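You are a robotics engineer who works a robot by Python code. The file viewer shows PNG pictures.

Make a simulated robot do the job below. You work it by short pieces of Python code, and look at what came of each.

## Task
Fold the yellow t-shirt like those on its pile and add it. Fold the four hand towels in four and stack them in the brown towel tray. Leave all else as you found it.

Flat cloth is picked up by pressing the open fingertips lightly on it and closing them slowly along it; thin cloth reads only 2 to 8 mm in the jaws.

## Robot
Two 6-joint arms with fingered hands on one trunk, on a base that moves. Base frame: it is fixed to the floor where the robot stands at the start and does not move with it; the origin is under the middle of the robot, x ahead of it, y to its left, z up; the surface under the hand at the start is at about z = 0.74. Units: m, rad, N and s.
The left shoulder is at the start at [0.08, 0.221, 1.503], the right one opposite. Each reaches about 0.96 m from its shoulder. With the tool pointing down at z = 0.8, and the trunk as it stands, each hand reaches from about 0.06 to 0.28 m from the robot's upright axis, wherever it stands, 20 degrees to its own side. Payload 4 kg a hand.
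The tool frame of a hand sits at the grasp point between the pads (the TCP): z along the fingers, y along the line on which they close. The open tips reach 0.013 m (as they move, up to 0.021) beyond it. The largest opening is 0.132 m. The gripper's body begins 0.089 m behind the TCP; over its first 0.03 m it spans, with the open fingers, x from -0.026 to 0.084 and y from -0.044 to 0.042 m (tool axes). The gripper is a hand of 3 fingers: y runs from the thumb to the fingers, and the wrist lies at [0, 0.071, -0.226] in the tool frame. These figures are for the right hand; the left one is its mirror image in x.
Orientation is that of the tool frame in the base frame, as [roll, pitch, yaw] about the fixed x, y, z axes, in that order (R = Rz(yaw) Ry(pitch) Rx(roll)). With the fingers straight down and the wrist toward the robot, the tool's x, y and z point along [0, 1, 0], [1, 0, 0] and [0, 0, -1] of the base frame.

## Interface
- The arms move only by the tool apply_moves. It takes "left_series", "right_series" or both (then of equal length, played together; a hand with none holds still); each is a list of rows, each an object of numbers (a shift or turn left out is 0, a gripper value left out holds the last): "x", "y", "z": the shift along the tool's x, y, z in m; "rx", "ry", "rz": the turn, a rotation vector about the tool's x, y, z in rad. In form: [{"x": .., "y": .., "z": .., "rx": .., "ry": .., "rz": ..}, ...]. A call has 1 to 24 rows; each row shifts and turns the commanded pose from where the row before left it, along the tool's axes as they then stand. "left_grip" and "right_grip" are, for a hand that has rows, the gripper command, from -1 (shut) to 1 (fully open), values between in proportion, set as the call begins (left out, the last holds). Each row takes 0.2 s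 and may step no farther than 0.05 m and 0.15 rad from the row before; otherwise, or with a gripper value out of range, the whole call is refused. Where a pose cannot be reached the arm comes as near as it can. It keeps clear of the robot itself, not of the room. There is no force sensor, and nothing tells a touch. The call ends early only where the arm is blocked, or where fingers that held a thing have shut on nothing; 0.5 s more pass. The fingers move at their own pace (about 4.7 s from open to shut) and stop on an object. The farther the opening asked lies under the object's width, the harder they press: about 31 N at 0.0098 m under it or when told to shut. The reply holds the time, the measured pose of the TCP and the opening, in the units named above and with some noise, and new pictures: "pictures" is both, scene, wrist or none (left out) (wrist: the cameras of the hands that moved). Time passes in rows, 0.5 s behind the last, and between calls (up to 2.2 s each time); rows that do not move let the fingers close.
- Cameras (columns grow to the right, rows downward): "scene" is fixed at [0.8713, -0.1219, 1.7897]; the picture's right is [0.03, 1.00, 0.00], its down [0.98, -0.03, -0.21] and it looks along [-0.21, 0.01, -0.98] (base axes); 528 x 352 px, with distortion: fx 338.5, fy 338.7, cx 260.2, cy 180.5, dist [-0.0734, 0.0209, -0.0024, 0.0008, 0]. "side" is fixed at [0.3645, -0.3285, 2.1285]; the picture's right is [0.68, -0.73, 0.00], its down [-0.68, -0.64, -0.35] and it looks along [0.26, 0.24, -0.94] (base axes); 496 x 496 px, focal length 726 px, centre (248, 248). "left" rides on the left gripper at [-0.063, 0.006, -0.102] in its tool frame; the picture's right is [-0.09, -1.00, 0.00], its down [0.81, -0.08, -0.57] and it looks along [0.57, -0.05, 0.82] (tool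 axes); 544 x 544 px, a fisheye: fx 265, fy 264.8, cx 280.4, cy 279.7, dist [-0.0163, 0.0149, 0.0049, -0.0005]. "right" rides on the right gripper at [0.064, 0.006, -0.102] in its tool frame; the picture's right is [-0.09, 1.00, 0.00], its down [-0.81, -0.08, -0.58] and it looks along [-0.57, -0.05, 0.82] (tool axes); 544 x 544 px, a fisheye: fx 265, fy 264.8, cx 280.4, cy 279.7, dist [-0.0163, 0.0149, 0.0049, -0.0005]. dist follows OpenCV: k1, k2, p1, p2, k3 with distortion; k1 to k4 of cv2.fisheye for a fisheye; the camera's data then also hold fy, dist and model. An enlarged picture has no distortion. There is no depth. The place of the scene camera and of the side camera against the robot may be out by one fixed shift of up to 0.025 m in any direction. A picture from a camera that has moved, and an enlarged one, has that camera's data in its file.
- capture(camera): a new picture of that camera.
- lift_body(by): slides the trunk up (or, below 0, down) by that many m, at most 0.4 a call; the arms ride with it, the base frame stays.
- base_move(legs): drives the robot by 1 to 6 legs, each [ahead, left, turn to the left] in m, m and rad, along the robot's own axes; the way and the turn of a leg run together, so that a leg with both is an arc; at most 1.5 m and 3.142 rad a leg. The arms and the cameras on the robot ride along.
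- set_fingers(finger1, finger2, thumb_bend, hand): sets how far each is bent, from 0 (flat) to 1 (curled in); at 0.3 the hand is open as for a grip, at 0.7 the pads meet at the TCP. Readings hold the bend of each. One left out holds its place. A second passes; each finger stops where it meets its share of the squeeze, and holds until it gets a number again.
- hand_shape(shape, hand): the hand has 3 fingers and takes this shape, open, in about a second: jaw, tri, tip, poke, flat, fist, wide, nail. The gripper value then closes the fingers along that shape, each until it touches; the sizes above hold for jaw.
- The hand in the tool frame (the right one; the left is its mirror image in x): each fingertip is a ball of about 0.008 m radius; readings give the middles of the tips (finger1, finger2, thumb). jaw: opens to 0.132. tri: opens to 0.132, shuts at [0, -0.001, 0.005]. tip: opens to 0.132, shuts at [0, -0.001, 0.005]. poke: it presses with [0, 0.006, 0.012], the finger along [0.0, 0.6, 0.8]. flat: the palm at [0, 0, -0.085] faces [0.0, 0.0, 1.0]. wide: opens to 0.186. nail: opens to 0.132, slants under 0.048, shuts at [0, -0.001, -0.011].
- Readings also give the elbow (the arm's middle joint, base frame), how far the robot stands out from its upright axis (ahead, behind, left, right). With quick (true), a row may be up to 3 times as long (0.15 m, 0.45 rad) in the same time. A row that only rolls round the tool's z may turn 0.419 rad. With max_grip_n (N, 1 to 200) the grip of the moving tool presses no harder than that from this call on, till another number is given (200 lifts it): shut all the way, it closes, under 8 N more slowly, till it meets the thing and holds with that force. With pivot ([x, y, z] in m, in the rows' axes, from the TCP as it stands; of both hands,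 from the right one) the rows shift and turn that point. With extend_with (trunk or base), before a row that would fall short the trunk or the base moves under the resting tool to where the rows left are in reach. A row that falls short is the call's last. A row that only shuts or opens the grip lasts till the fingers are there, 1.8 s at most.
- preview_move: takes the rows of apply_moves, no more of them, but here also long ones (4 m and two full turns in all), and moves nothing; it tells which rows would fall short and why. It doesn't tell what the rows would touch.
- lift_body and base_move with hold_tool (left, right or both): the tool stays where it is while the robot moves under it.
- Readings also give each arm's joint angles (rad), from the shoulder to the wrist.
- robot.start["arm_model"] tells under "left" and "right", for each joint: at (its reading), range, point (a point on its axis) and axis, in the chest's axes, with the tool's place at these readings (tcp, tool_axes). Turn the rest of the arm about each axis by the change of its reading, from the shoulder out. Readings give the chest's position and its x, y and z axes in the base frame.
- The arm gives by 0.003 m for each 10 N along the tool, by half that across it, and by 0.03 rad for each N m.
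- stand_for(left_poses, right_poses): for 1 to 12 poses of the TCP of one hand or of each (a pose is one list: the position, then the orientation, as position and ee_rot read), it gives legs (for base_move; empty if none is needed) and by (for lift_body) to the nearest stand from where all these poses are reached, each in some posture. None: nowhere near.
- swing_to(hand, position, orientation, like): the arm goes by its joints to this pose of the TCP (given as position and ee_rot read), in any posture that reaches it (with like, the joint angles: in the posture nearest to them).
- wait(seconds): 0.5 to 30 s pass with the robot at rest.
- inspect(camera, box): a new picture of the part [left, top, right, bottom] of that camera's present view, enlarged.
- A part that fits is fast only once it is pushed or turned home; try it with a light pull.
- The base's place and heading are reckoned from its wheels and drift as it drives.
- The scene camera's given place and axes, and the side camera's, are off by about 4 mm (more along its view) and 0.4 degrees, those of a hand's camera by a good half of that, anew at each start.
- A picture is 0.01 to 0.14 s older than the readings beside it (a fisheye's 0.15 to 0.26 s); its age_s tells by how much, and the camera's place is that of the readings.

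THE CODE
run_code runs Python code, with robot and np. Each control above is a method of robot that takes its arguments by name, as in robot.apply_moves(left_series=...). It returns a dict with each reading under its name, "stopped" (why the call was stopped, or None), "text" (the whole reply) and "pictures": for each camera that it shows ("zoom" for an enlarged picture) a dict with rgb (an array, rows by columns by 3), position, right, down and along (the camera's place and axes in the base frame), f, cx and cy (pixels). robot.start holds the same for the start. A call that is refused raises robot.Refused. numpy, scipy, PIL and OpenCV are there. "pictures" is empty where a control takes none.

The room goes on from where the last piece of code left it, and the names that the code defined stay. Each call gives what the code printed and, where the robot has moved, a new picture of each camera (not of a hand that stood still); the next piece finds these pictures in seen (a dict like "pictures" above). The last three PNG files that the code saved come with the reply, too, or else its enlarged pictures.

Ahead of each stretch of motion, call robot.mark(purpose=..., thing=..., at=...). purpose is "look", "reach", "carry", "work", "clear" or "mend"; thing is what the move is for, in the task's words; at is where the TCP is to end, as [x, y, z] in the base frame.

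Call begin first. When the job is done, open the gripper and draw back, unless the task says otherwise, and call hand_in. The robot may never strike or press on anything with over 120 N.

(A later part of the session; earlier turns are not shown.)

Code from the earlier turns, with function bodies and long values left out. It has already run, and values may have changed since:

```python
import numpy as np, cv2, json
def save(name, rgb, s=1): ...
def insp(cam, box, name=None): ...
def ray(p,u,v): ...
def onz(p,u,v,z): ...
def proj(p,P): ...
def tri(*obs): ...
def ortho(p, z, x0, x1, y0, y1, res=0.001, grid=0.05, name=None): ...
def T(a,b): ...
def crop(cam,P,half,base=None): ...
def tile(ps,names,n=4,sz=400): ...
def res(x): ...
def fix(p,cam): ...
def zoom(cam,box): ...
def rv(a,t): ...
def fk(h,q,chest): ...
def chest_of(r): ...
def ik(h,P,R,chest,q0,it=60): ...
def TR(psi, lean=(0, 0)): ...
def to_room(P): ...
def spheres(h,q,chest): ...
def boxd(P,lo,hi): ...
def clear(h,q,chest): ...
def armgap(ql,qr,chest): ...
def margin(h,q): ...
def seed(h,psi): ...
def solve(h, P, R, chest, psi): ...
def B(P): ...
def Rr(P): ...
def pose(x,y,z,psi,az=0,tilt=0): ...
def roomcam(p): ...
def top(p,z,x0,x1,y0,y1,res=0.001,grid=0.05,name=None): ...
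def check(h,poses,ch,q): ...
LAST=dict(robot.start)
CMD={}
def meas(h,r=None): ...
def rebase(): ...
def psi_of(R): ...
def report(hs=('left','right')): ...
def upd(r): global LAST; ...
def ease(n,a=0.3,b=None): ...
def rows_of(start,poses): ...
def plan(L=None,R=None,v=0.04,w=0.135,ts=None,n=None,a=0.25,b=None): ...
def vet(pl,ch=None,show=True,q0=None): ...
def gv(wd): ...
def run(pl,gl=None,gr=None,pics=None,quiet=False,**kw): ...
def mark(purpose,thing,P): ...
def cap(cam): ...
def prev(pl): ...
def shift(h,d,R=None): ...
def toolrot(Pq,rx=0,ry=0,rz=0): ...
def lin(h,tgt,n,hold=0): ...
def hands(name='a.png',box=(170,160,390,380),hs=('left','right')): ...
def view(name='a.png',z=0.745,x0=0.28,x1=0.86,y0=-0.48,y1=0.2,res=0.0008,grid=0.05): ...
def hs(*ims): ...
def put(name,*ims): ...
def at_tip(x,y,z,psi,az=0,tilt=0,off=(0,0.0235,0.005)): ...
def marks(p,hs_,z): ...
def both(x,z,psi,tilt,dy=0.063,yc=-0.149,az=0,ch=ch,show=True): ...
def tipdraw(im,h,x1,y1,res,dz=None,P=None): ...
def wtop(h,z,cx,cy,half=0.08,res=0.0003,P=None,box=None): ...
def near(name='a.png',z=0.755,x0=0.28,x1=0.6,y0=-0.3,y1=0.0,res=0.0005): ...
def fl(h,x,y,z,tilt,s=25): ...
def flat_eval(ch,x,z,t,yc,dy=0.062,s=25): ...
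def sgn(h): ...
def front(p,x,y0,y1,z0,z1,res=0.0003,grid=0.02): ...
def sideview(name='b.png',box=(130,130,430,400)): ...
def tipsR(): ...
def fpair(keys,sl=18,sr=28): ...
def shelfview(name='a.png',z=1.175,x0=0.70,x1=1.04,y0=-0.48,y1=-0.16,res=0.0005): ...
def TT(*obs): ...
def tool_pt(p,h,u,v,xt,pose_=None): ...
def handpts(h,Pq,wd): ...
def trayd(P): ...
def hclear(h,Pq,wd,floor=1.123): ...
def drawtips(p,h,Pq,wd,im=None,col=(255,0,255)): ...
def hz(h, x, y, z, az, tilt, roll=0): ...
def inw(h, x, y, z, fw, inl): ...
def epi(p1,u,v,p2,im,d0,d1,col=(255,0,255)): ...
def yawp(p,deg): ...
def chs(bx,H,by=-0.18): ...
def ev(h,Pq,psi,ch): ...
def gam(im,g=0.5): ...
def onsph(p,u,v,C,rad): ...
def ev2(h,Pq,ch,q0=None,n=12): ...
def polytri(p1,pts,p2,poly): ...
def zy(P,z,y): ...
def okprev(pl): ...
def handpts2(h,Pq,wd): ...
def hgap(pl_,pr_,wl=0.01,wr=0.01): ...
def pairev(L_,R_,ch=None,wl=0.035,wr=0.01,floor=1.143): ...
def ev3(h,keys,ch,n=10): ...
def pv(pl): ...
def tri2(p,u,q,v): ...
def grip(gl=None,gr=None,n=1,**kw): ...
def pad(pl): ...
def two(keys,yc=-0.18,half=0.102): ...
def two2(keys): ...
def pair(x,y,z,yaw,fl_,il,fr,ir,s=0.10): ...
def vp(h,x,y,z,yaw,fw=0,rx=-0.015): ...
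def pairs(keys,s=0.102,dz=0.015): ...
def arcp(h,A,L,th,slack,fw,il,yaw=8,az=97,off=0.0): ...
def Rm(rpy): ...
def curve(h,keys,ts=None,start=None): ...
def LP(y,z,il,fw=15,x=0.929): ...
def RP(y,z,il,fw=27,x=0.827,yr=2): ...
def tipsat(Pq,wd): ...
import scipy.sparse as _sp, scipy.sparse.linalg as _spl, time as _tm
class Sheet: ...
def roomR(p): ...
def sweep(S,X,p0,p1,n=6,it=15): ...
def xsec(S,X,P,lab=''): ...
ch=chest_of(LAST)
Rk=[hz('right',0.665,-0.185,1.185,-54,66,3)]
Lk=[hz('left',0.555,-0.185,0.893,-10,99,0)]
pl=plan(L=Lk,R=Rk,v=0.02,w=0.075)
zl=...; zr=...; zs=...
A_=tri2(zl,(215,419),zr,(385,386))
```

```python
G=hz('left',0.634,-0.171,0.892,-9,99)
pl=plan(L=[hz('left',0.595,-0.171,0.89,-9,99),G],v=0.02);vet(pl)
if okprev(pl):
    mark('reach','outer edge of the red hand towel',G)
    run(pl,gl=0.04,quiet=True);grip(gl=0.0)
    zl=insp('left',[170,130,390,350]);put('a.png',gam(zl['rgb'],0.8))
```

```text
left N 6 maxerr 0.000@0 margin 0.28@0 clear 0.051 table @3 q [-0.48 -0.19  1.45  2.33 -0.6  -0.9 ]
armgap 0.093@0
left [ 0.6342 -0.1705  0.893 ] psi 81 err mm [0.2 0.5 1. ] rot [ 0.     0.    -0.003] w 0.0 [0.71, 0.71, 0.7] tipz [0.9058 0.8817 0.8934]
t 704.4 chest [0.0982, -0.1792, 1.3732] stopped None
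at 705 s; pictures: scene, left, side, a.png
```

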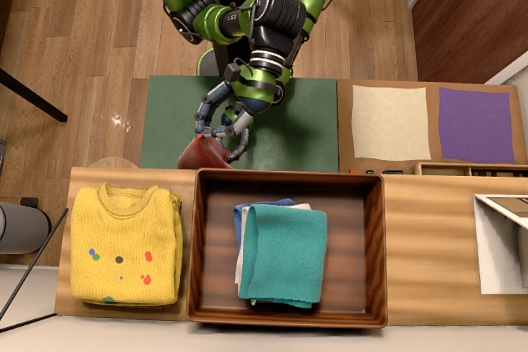

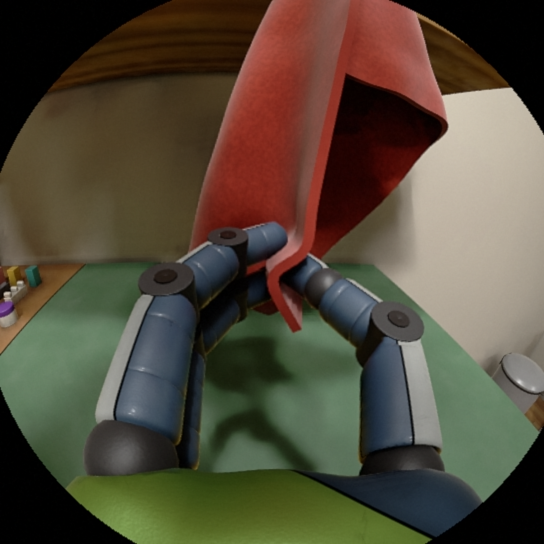

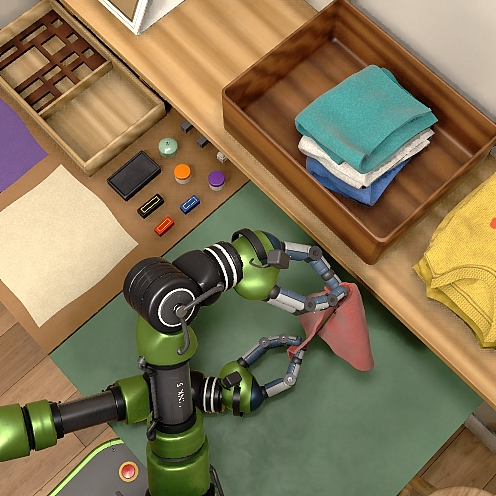

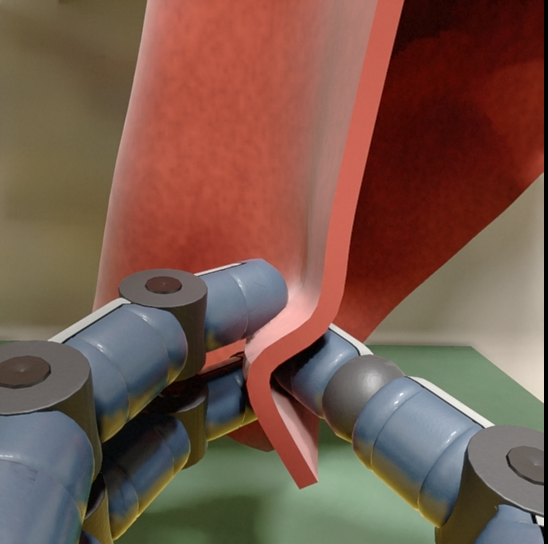

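```python
Rk=[hz('right',0.665,-0.215,1.183,-22,66,3),hz('right',0.662,-0.245,1.18,8,66,3)]
Lk=[hz('left',0.638,-0.105,0.927,-22,90),hz('left',0.64,-0.03,1.002,-38,78)]
pl=plan(L=Lk,R=Rk,v=0.025,w=0.1,ts=np.array([1,2.]));vet(pl)
print([round(float(np.linalg.norm(a[0]-b[0])),3) for a,b in zip(pl['left'],pl['right'])])
if okprev(pl):
    mark('work','red hand towel',Lk[-1])
    run(pl)
    zl=insp('left',[170,0,470,300]);zr=insp('right',[170,250,400,470]);zs=zoom('side',[220,230,420,430])
    put('a.png',gam(zl['rgb'],0.8),gam(zr['rgb'],0.8),zs['rgb'])
```

```text
left N 15 maxerr 0.000@14 margin 0.28@14 clear 0.053 table @0 q [ 0.26 -0.06  1.89  1.44 -1.72  0.38]
right N 15 maxerr 0.000@0 margin 0.05@11 clear 0.070 trayF @0 q [-0.11  0.06  2.51  0.68 -1.41  1.52]
armgap 0.132@0
[0.295, 0.294, 0.292, 0.289, 0.286, 0.283, 0.281, 0.279, 0.278, 0.277, 0.276, 0.277, 0.278, 0.28, 0.28]
left [ 0.6405 -0.0296  1.0027] psi 52 err mm [0.5 0.4 0.7] rot [ 0.002 -0.     0.005] w 0.0 [0.71, 0.72, 0.7] tipz [1.0134 0.9897 1.0015]
right [ 0.6626 -0.2451  1.181 ] psi -83 err mm [ 0.6 -0.1  1. ] rot [-0.005 -0.004  0.   ] w 0.0 [0.72, 0.71, 0.7] tipz [1.1887 1.1672 1.1789]
t 711.2 chest [0.0982, -0.1798, 1.3732] stopped None
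at 712 s; pictures: scene, right, left, side, a.png
```

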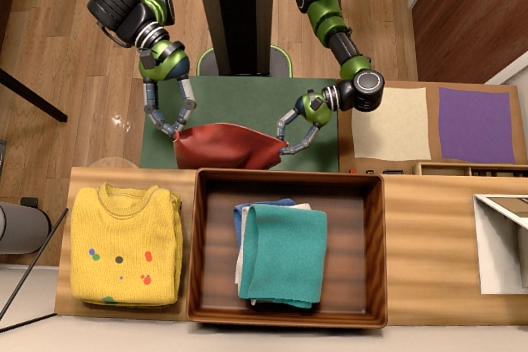

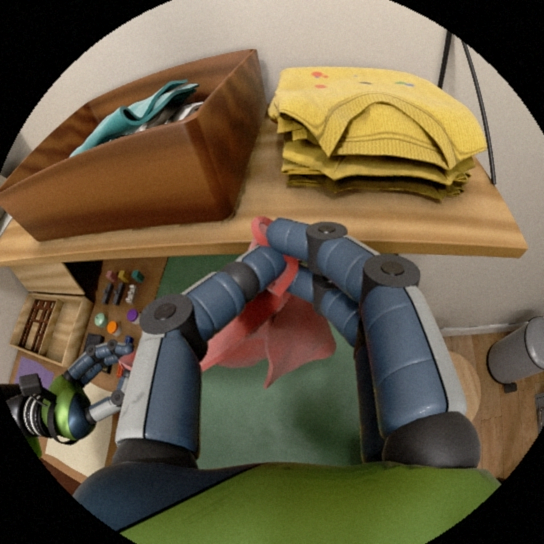

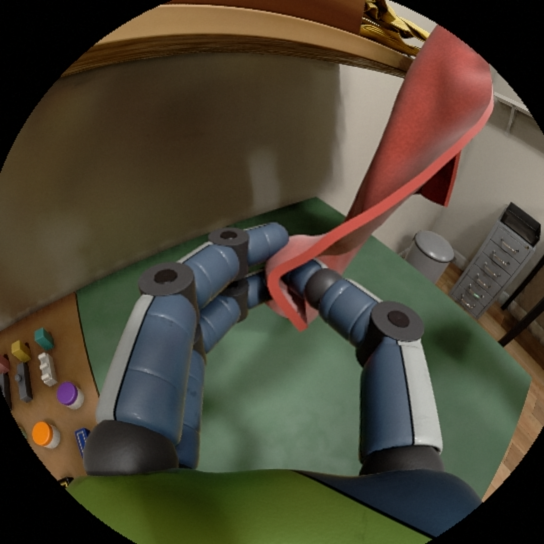

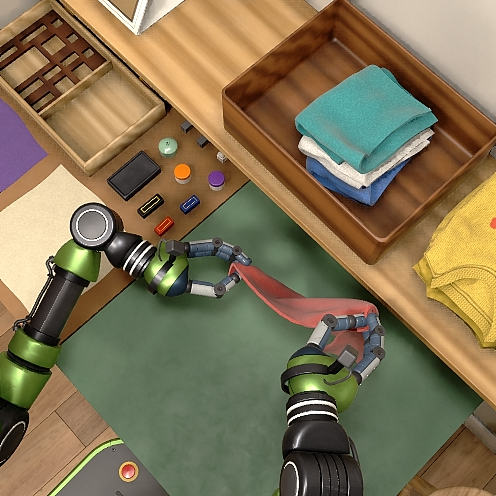

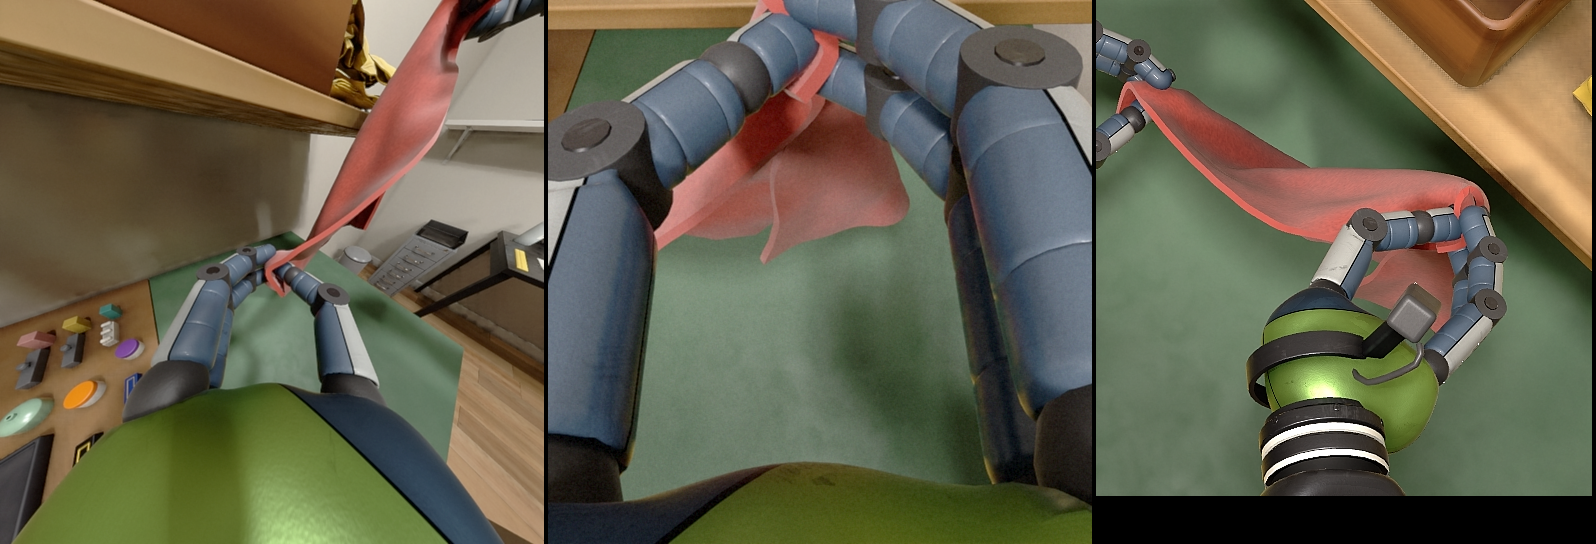

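```python
zl2=insp('left',[400,130,490,220]);zr2=insp('right',[235,300,345,410])
put('a.png',gam(zl2['rgb'],0.7),gam(zr2['rgb'],0.8))
pL=cap('left');pR=cap('right')
print(tri2(pL,(446,206),pR,(267,387)))
put('b.png',top(zr2,0.975,0.58,0.74,-0.33,-0.15,0.0004,0.02))
```

```text
(array([ 0.6293, -0.2102,  0.999 ]), np.float64(0.0019282716335154624))
at 714 s; pictures: a.png, b.png
```

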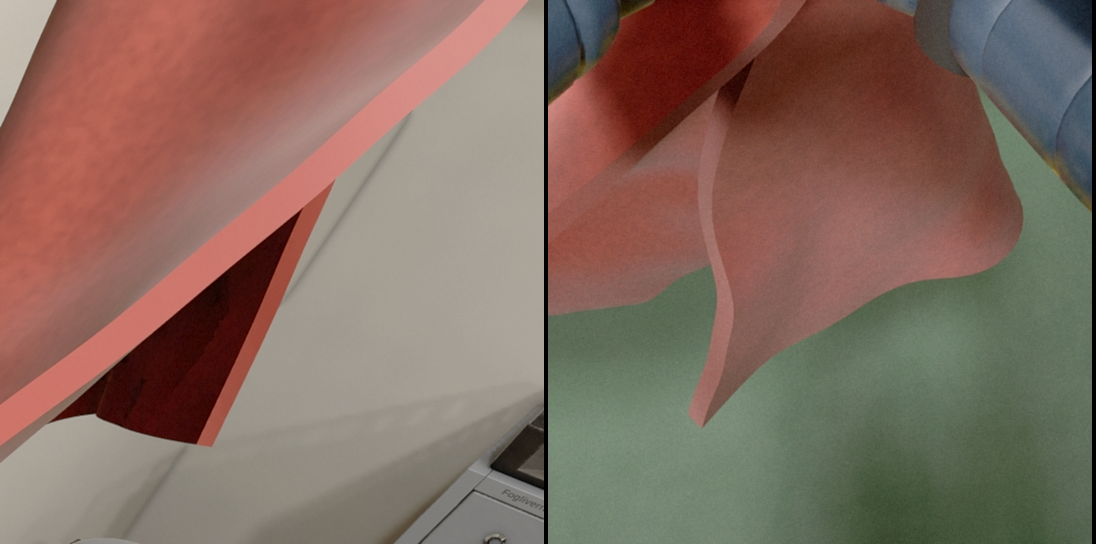

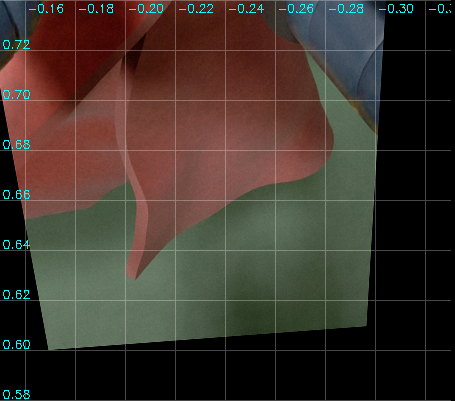

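```python
class Sheet2(Sheet):
    def setup(s,hw=0.008):
        s.cl=np.where((abs(s.U[:,0]-s.inset[0])<hw)&(s.U[:,1]<s.inset[1]+0.004))[0];s.kc=np.zeros(s.n);s.kc[s.cl]=200.
        s.ia=np.argmin(np.linalg.norm(s.U-np.array([0.02,0.335-0.025]),axis=1));s.pin=None
    def flat(s,P,R):
        T=Sheet.flat(s,P,R);s.kc[s.ia]=0 if s.pin is None else 5.
        if s.pin is not None:T[s.ia]=s.pin
        return T
def cone0(S,P):
    d=S.U-S.inset;r=np.linalg.norm(d,axis=1);th=np.clip(np.arctan2(d[:,0],d[:,1]),-0.1,1.67)  # 0 at the long edge
    az=np.radians(150-th/1.57*310);al=0.29
    return P+np.c_[r*np.sin(al)*np.cos(az),r*np.sin(al)*np.sin(az),-r*np.cos(al)]
ims=[];SX={};t0=_tm.time()
for Lb in(0.013,0.016,0.019):
    S=Sheet2(Lb,inset=(0.0207,0.014));S.setup()
    p0=hz('right',0.662,-0.17,1.18,-24,66,3);P0,R0=roomR(p0)
    X=S.relax(cone0(S,P0),P0,R0,200,mu=5e-3);Gd=X.reshape(S.nu,S.nv,3);SX[Lb]=(S,X)
    print(Lb,'C',Gd[-1,0],'A',Gd[0,-1],'D',Gd[-1,-1],_tm.time()-t0);ims.append(xsec(S,X,P0,'%g'%Lb))
put('a.png',*ims)
```

```text
0.013 C [ 0.7172 -0.1442  0.987 ] A [ 0.6273 -0.1511  0.8713] D [ 0.6712 -0.2126  0.7904] 5.928972959518433
0.016 C [ 0.7168 -0.1258  0.9885] A [ 0.6272 -0.1356  0.8727] D [ 0.6713 -0.2195  0.791 ] 11.561466932296753
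0.019 C [ 0.7139 -0.1087  0.9909] A [ 0.6379 -0.1078  0.876 ] D [ 0.667  -0.2289  0.7918] 17.32887077331543
at 714 s; pictures: a.png
```

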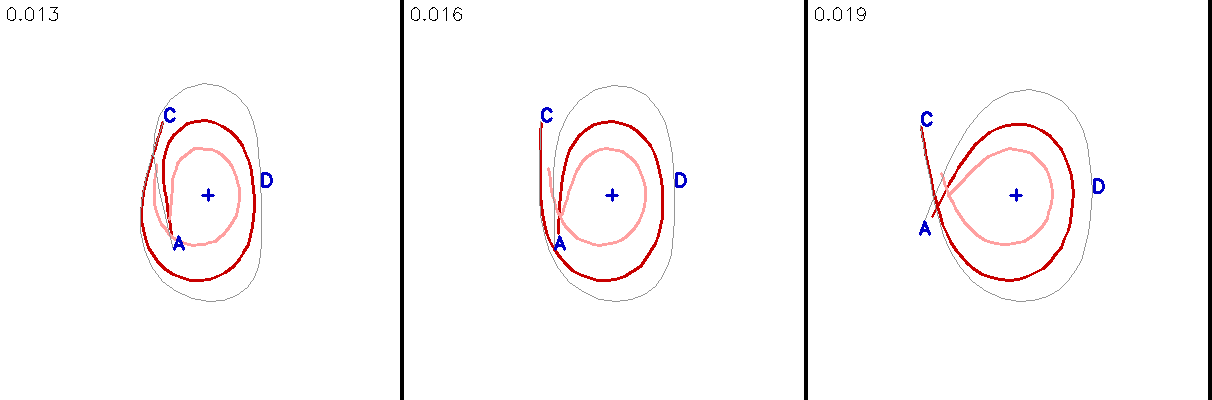

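```python
Lk=[hz('left',0.70,-0.085,0.946,-26,84),hz('left',0.728,-0.17,0.912,-18,92),hz('left',0.712,-0.238,0.898,-17,96)]
pl=plan(L=Lk,v=0.022,w=0.1);vet(pl)
print([round(float(np.linalg.norm(a[0]-CMD['right'][0])),3) for a in pl['left']])
if okprev(pl):
    mark('work','red hand towel',Lk[-1])
    run(pl)
    pR=cap('right');zr=insp('right',[200,280,380,460]);zs=zoom('side',[270,250,410,390])
    put('a.png',gam(zr['rgb'],0.8),zs['rgb'])
```

```text
left N 17 maxerr 0.000@0 margin 0.29@0 clear 0.067 table @16 q [-0.47  0.06  1.24  2.07 -0.67 -0.62]
armgap 0.214@11
[0.28, 0.281, 0.282, 0.283, 0.284, 0.285, 0.286, 0.286, 0.286, 0.286, 0.286, 0.286, 0.286, 0.286, 0.286, 0.286, 0.286]
left [ 0.7125 -0.2376  0.8987] psi 73 err mm [0.5 0.4 0.7] rot [ 0.005  0.003 -0.   ] w 0.0 [0.71, 0.72, 0.7] tipz [0.9113 0.8871 0.8988]
t 717.3 chest [0.0984, -0.1805, 1.3732] stopped None
at 718 s; pictures: scene, left, side, a.png
```

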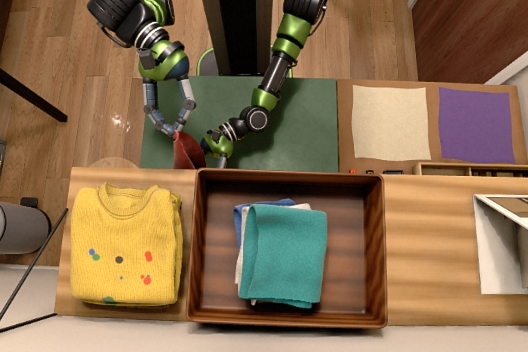

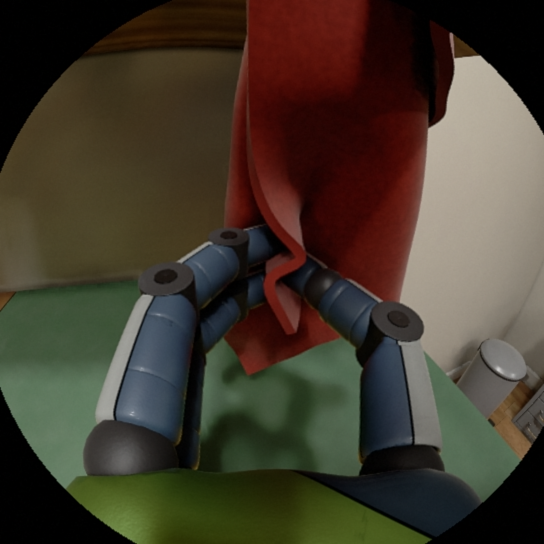

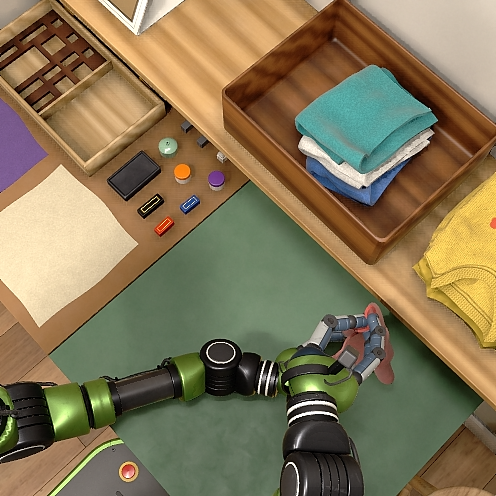

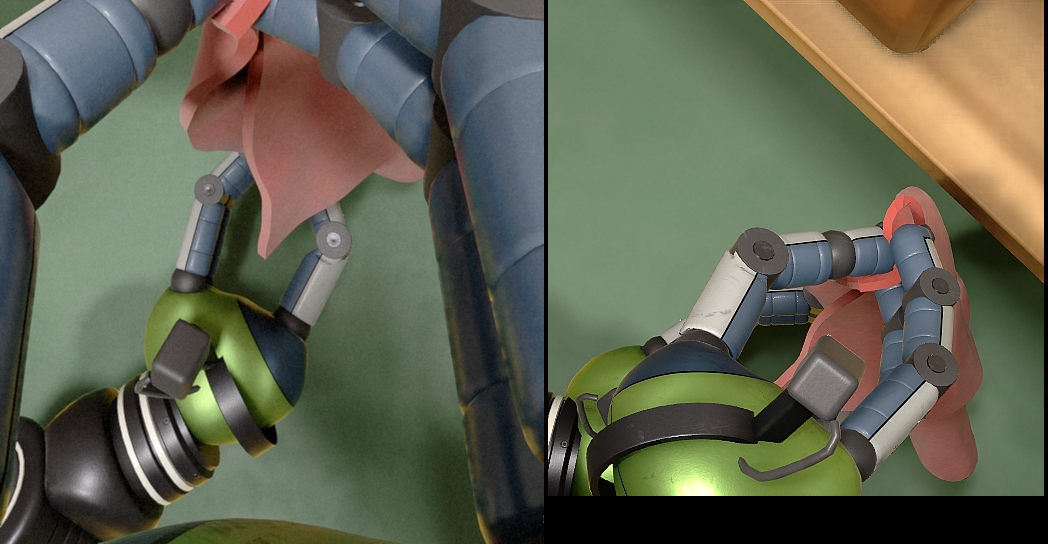

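```python
k1=hz('left',0.672,-0.268,0.894,-19,97)
pl=plan(L=[k1],v=0.016);vet(pl)
Lk=[hz('left',0.62,-0.25,0.893,-19,97),hz('left',0.565,-0.225,0.915,-21,100),hz('left',0.545,-0.205,0.975,-24,104)]
if okprev(pl):
    mark('work','red hand towel',k1)
    run(pl,quiet=True)
    pl=plan(L=Lk,v=0.022);pl={'left':[CMD['left']]*3+pl['left']};vet(pl)
    if okprev(pl):
        mark('reach','second corner of the red hand towel',Lk[-1])
        run(pl,gl=0.034)
        zl=insp('left',[170,100,390,320]);zr=insp('right',[200,280,380,460]);zs=zoom('side',[270,250,410,390])
        put('a.png',gam(zl['rgb'],0.8),gam(zr['rgb'],0.8),zs['rgb'])
```

```text
left N 5 maxerr 0.000@0 margin 0.69@4 clear 0.060 table @4 q [-0.57  0.01  1.28  2.17 -0.63 -0.73]
armgap 0.213@4
left N 16 maxerr 0.000@4 margin 0.65@8 clear 0.058 table @7 q [-0.52 -0.38  1.8   2.03 -0.75 -0.61]
armgap 0.159@15
left [ 0.5458 -0.2046  0.9757] psi 66 err mm [0.8 0.4 0.7] rot [-0.003  0.003 -0.002] w 0.0351 [0.6, 0.6, 0.59] tipz [0.9883 0.9657 0.9779]
t 725.2 chest [0.0976, -0.18, 1.3732] stopped None
at 726 s; pictures: scene, left, side, a.png
```

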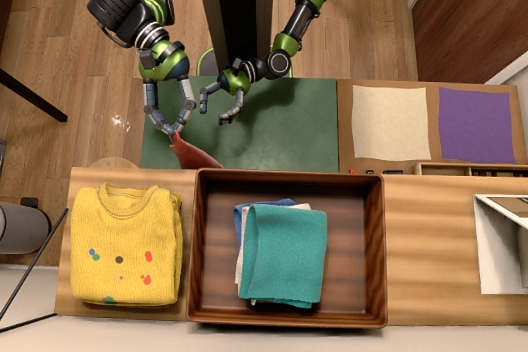

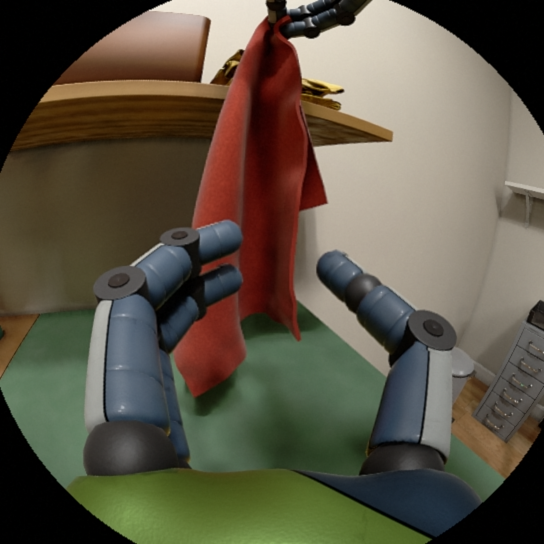

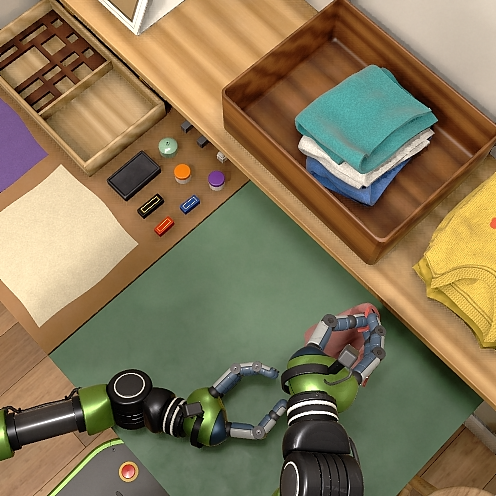

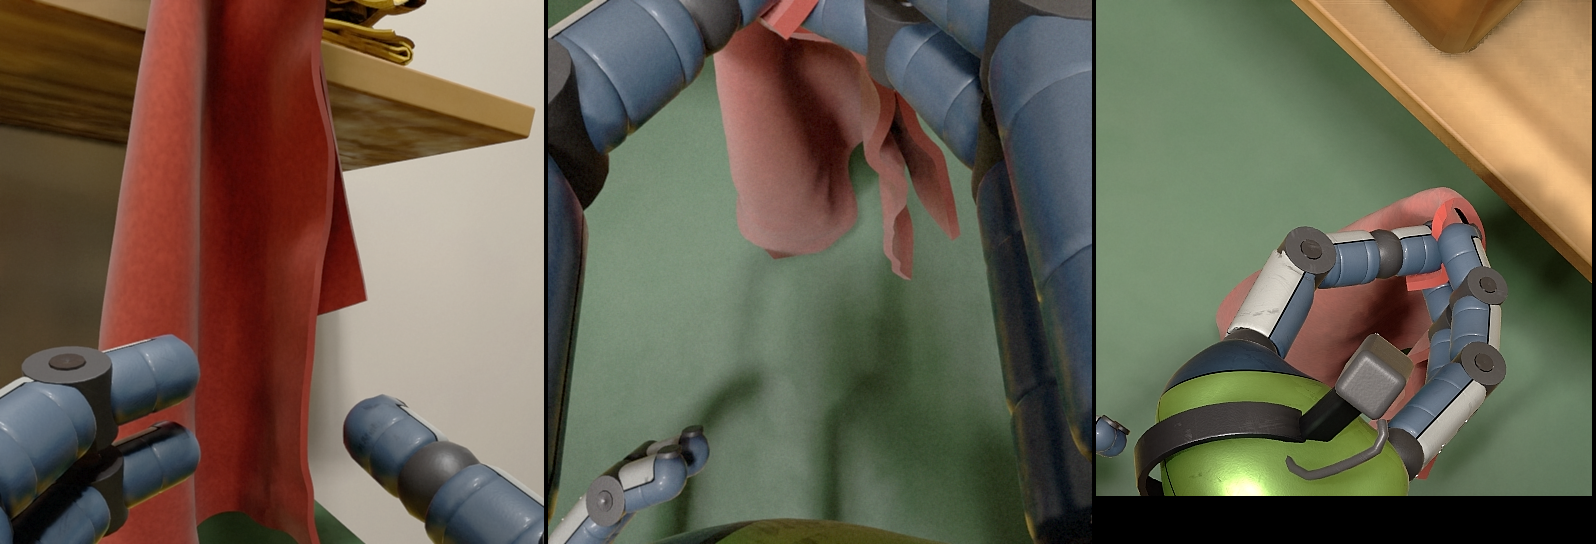

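```python
zl2=insp('left',[270,110,370,220]);zr2=insp('right',[290,295,350,385])
put('a.png',gam(zl2['rgb'],0.7),gam(zr2['rgb'],0.8))
print('C',tri2(zl,(366,300),zr,(407,239)))
print('A',tri2(cap('left'),(299,340),zr,(358,279)))
print('long');E1=polytri(zl,[(328,130),(322,220),(315,300),(308,400),(310,520)],zr,[(345,90),(335,130),(330,150),(350,175),(358,200),(352,225),(360,250),(360,279)])
print('short');E2=polytri(zl,[(340,160),(350,220),(358,265)],zr,[(350,100),(370,135),(388,150),(400,190),(410,236)])
put('b.png',top(zr2,0.985,0.58,0.74,-0.35,-0.19,0.0003,0.02))
```

```text
C (array([ 0.6461, -0.2951,  0.9986]), np.float64(0.0048071521793082465))
A (array([ 0.6455, -0.2816,  0.8551]), np.float64(0.009607778369050827))
long
(328, 130) [ 0.6505 -0.2702  1.0624] 0.0 [355. 191.]
(322, 220) [ 0.647  -0.2702  1.0293] 0.0 [353. 222.]
(315, 300) [ 0.6481 -0.2721  0.9969] 0.0 [355. 235.]
(308, 400) [ 0.6498 -0.2757  0.9502] 0.0 [360. 250.]
(310, 520) [ 0.6433 -0.2794  0.8876] 0.0021 [360. 279.]
short
(340, 160) [ 0.6608 -0.2838  1.0548] 0.0001 [394. 168.]
(350, 220) [ 0.6543 -0.2888  1.0314] 0.0 [403. 203.]
(358, 265) [ 0.6483 -0.2924  1.0131] 0.0001 [409. 230.]
at 729 s; pictures: a.png, b.png
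```

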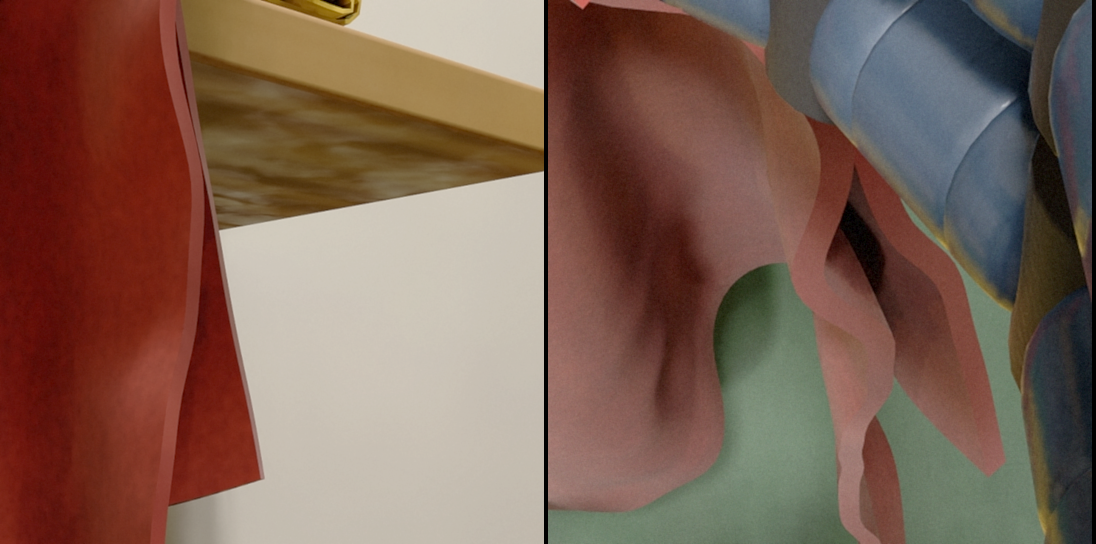

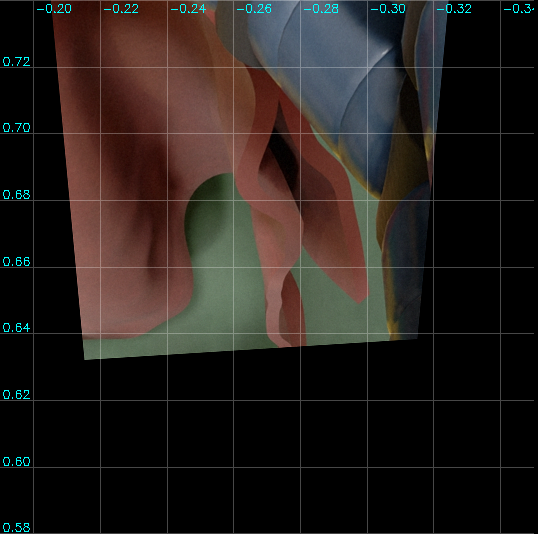

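```python
Rk=[hz('right',0.668,-0.21,1.183,-22,66,3),hz('right',0.668,-0.18,1.185,-53,66,3)]
Lk=[hz('left',0.55,-0.198,0.988,-19,104),hz('left',0.555,-0.192,1.0,-13,105)]
pl=plan(L=Lk,R=Rk,v=0.02,w=0.085,ts=np.array([1,2.]));qq=vet(pl)
print(ev3('left',Lk+[hz('left',0.63,-0.207,1.02,-10,105)],chest_of(LAST)))
if okprev(pl):
    mark('reach','second corner of the red hand towel',Lk[-1])
    run(pl,gl=0.026)
    zl=insp('left',[200,140,360,300]);zr=insp('right',[270,290,380,400]);zs=zoom('side',[275,270,385,380])
    put('a.png',gam(zl['rgb'],0.8),gam(zr['rgb'],0.8),zs['rgb'])
```

```text
left N 17 maxerr 0.000@8 margin 0.59@16 clear 0.112 table @0 q [-0.64 -0.4   1.87  2.27 -0.46 -0.85]
right N 17 maxerr 0.000@0 margin 0.05@2 clear 0.067 trayF @16 q [-0.8   0.42  1.99 -0.98 -1.45  2.51]
armgap 0.005@16
e0.000 m0.77 (path 0.59) c0.150 q[ 1.79  2.09 -0.41 -0.65]
left [ 0.5557 -0.1911  1.0007] psi 77 err mm [0.7 0.9 0.7] rot [ 0.001  0.004 -0.004] w 0.0263 [0.62, 0.62, 0.62] tipz [1.014  0.9899 1.0016]
right [ 0.6683 -0.1795  1.1861] psi -144 err mm [0.3 0.5 1.1] rot [-0.004 -0.002 -0.002] w 0.0 [0.72, 0.71, 0.7] tipz [1.1938 1.1723 1.184 ]
t 732.9 chest [0.0979, -0.179, 1.3732] stopped None
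at 734 s; pictures: scene, right, left, side, a.png
```

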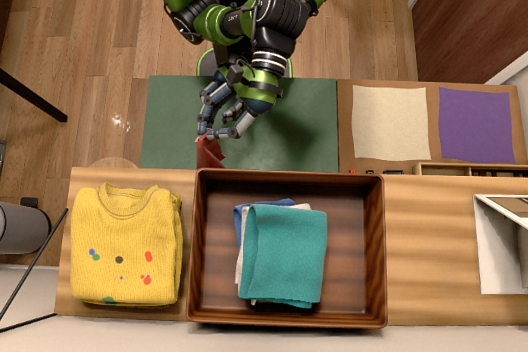

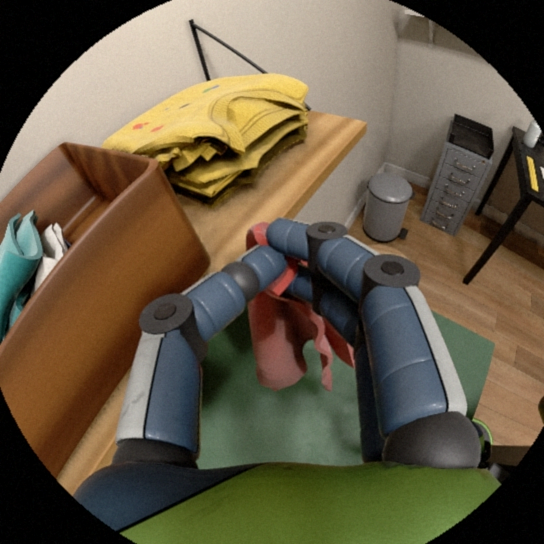

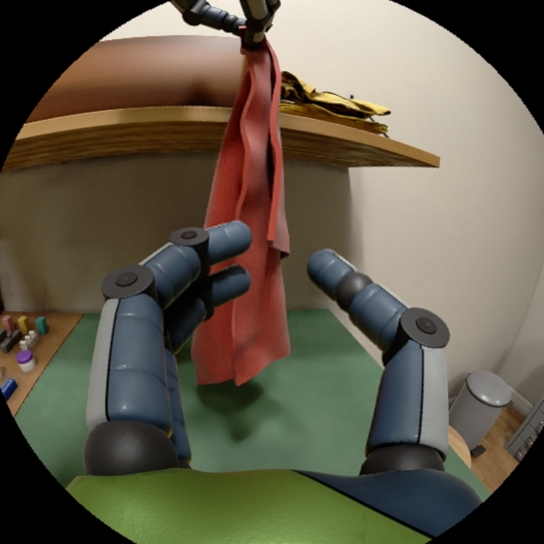

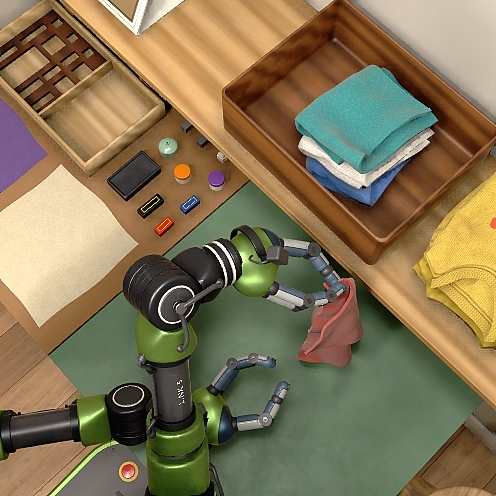

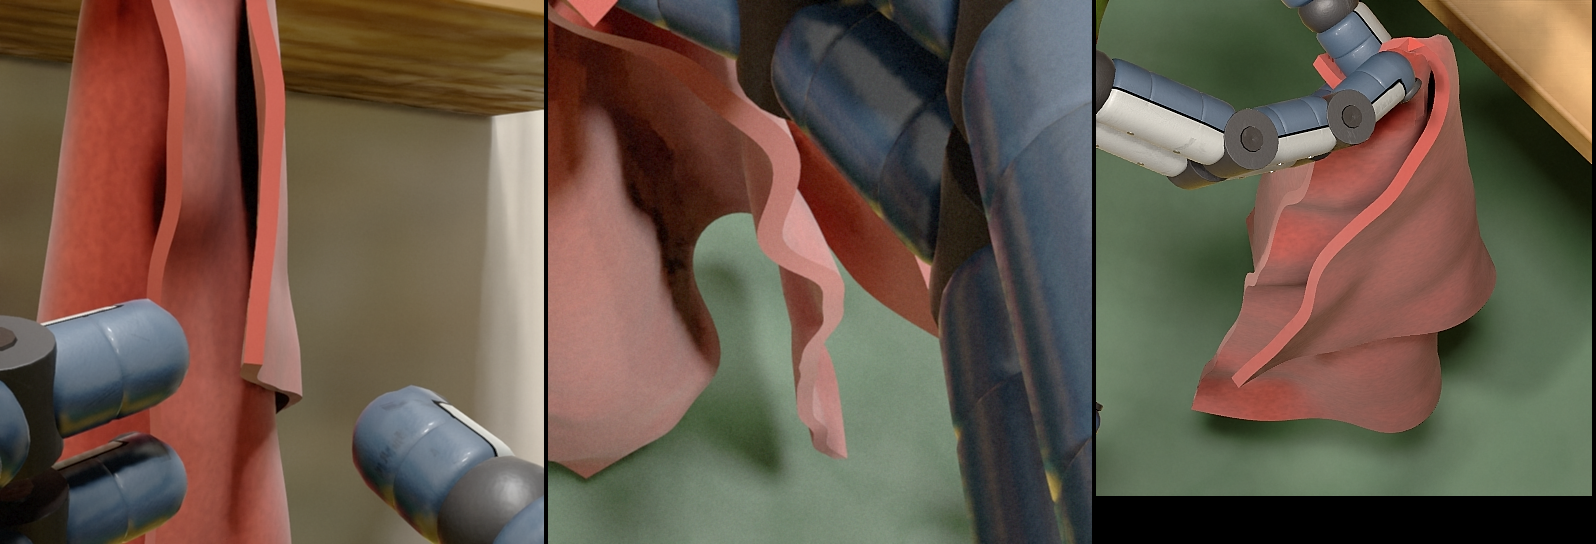

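```python
zl=insp('left',[200,140,360,300]);zs=zoom('side',[275,270,385,380])
put('a.png',gam(zl['rgb'],0.8),zs['rgb'])
print('C',tri2(zl,(253,364),zs,(142,384)))
print('short');E2=polytri(zl,[(256,320),(260,270),(265,210),(270,150),(273,90)],zs,[(142,384),(175,345),(205,315),(218,270),(250,235),(290,195),(330,140)])
print('long');E1=polytri(zl,[(176,100),(174,200),(160,260),(156,295)],zs,[(215,170),(188,185),(180,220),(155,270),(150,290),(135,320),(110,370),(98,408)])
print('long r');E1=polytri(zl,[(176,100),(174,200),(160,260),(156,295)],zr,[(190,115),(235,170),(225,240),(280,290),(270,350),(255,400),(275,445)])
print('lower');
for uv in[(175,368),(215,353),(260,343),(330,333)]:print(uv,Rr(onz(zs,*uv,0.997)).round(4))
print(Rr(np.array(zl['position'])))
```

```text
C (array([ 0.6159, -0.2029,  0.999 ]), np.float64(0.00128400397406207))
short
(256, 320) [ 0.6219 -0.2037  1.0081] 0.0 [157. 366.]
(260, 270) [ 0.6247 -0.2043  1.019 ] 0.0 [167. 355.]
(265, 210) [ 0.6281 -0.2052  1.032 ] 0.0 [179. 341.]
(270, 150) [ 0.6324 -0.2063  1.0449] 0.0 [194. 326.]
(273, 90) [ 0.636  -0.2068  1.0576] 0.0001 [206. 311.]
long
(176, 100) [ 0.6356 -0.1848  1.053 ] 0.0001 [156. 268.]
(174, 200) [ 0.6349 -0.1854  1.0322] 0.0 [151. 286.]
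(160, 260) [ 0.6391 -0.1832  1.0184] 0.0 [152. 282.]
(156, 295) [ 0.6402 -0.1827  1.0099] 0.0 [151. 285.]
long r
(176, 100) [ 0.6392 -0.1854  1.0533] 0.0 [278. 302.]
(174, 200) [ 0.6394 -0.1859  1.0321] 0.0 [274. 325.]
(160, 260) [ 0.6386 -0.1831  1.0184] 0.0 [269. 352.]
(156, 295) [ 0.6388 -0.1827  1.0101] 0.0001 [267. 360.]
lower
(175, 368) [ 0.6283 -0.2073  0.997 ]
(215, 353) [ 0.642  -0.2132  0.997 ]
(260, 343) [ 0.6557 -0.2215  0.997 ]
(330, 333) [ 0.6758 -0.2359  0.997 ]
[ 0.4453 -0.1591  1.0366]
at 734 s; pictures: a.png
```

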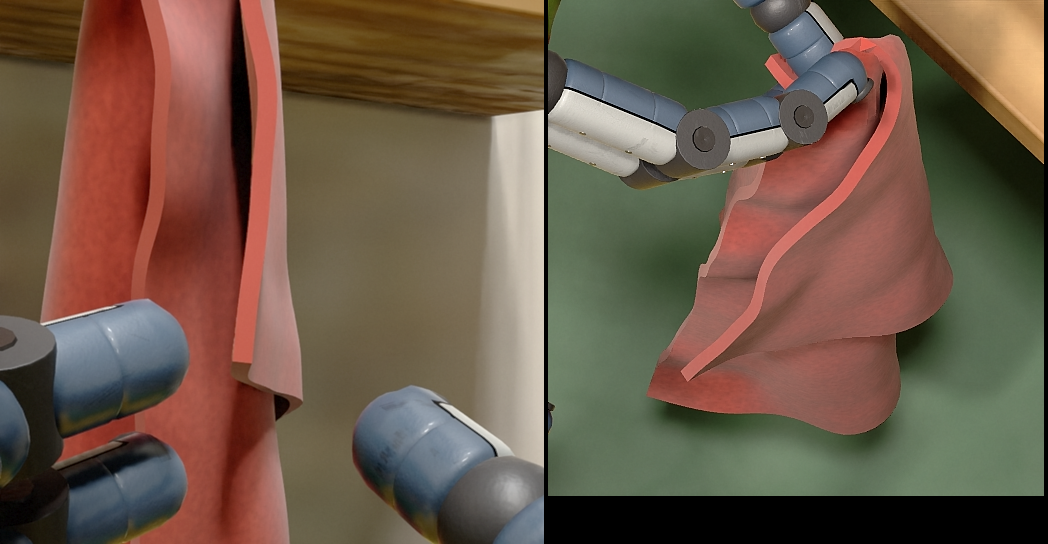

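```python
G=hz('left',0.633,-0.2085,1.0135,-12,105)
pl=plan(L=[G],v=0.018);vet(pl)
if okprev(pl):
    mark('reach','second corner of the red hand towel',G)
    run(pl,gl=0.022)
    zl=insp('left',[200,160,360,320]);zs=zoom('side',[275,290,365,380])
    put('a.png',gam(zl['rgb'],0.8),zs['rgb'])
```

```text
left N 6 maxerr 0.000@0 margin 0.61@0 clear 0.136 table @0 q [-0.56 -0.21  1.76  2.06 -0.47 -0.62]
armgap 0.010@0
left [ 0.6331 -0.2076  1.0149] psi 78 err mm [0.1 0.9 1.4] rot [-0.002  0.    -0.002] w 0.0218 [0.63, 0.64, 0.63] tipz [1.0278 1.0051 1.0162]
t 735.9 chest [0.0984, -0.1794, 1.3732] stopped None
at 737 s; pictures: scene, left, side, a.png
```

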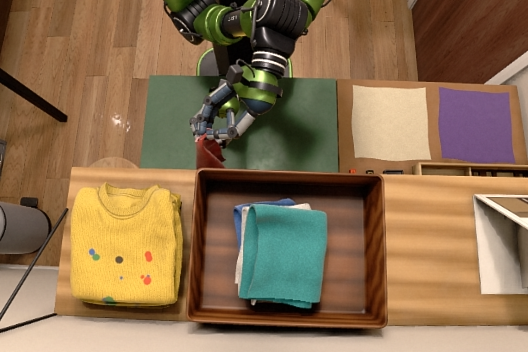

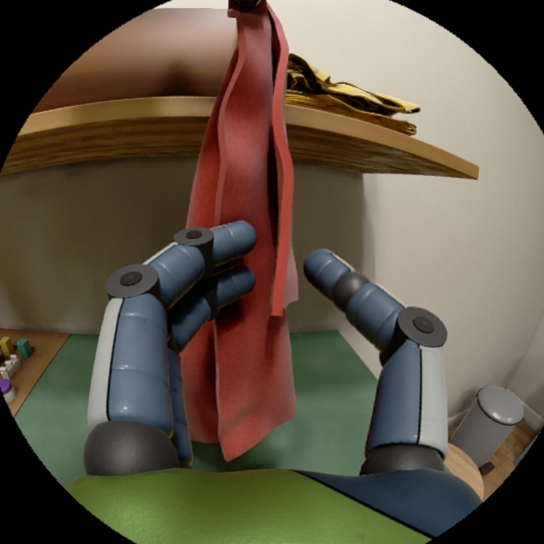

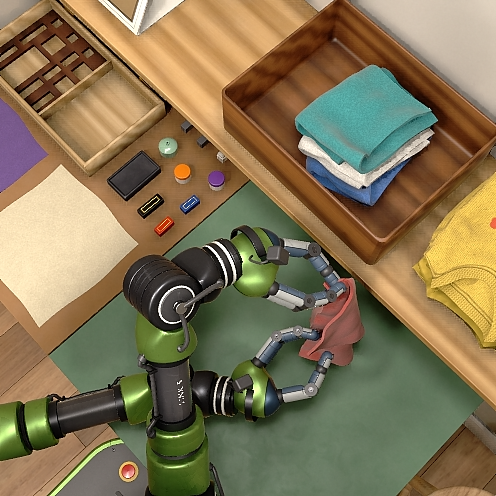

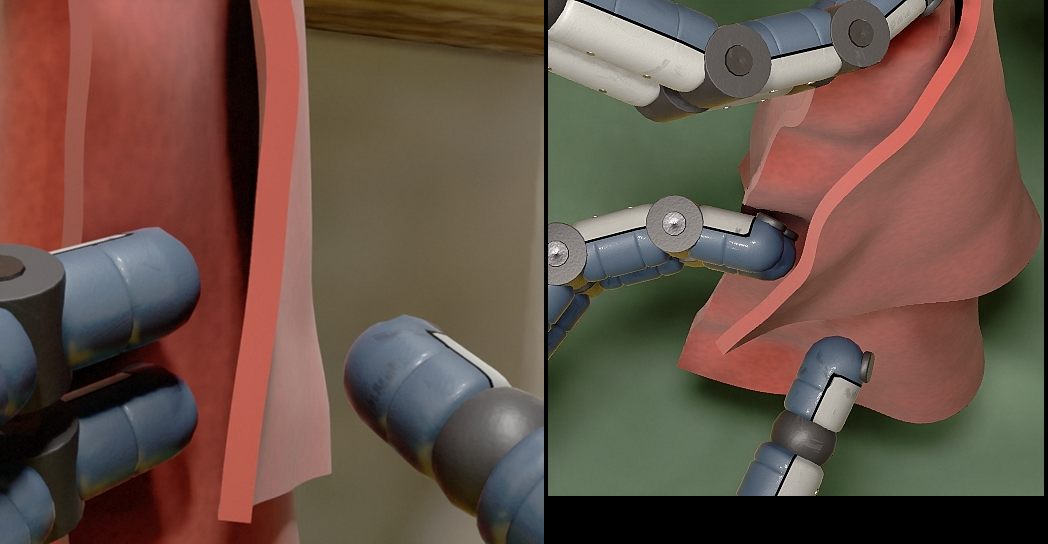

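```python
print(tri2(zl,(235,521),zs,(176,347)))
grip(gl=0.0)
zl=insp('left',[200,160,360,320]);zs=zoom('side',[275,290,365,380])
put('a.png',gam(zl['rgb'],0.8),zs['rgb'])
Rk=[hz('right',0.668,-0.225,1.17,-22,66,5),hz('right',0.662,-0.265,1.135,10,66,9),inw('right',0.655,-0.281,1.10,63,30)]
Lk=[hz('left',0.636,-0.17,1.018,-19,98,-2),hz('left',0.645,-0.115,1.05,-27,84,-7),inw('left',0.655,-0.079,1.10,63,30)]
pl=plan(L=Lk,R=Rk,v=0.025,w=0.1,ts=np.array([1,2.,3]));vet(pl);print(pv(pl))
print([round(float(np.linalg.norm(a[0]-b[0])),3) for a,b in zip(pl['left'],pl['right'])],min(hgap(a,b) for a,b in zip(pl['left'],pl['right'])))
```

```text
(array([ 0.6192, -0.201 ,  0.9971]), np.float64(0.0008437185183059592))
left [ 0.6331 -0.2076  1.0148] psi 78 err mm [0.1 0.9 1.3] rot [-0.002  0.    -0.002] w 0.0 [0.7, 0.71, 0.7] tipz [1.0281 1.0049 1.0155]
t 738.9 chest [0.0982, -0.1793, 1.3732] stopped None
left N 22 maxerr 0.000@1 margin 0.38@21 clear 0.079 shelf @21 q [ 0.08  0.02  2.18  1.33 -1.52  1.11]
right N 22 maxerr 0.000@20 margin 0.08@11 clear 0.067 trayF @0 q [ 0.25 -0.02  2.24  1.38 -1.58  1.1 ]
armgap 0.058@0
ok
[0.177, 0.176, 0.175, 0.173, 0.17, 0.167, 0.166, 0.165, 0.165, 0.164, 0.165, 0.167, 0.17, 0.174, 0.178, 0.183, 0.189, 0.194, 0.197, 0.2, 0.201, 0.202] 0.095
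at 739 s; pictures: scene, left, side, a.png
```

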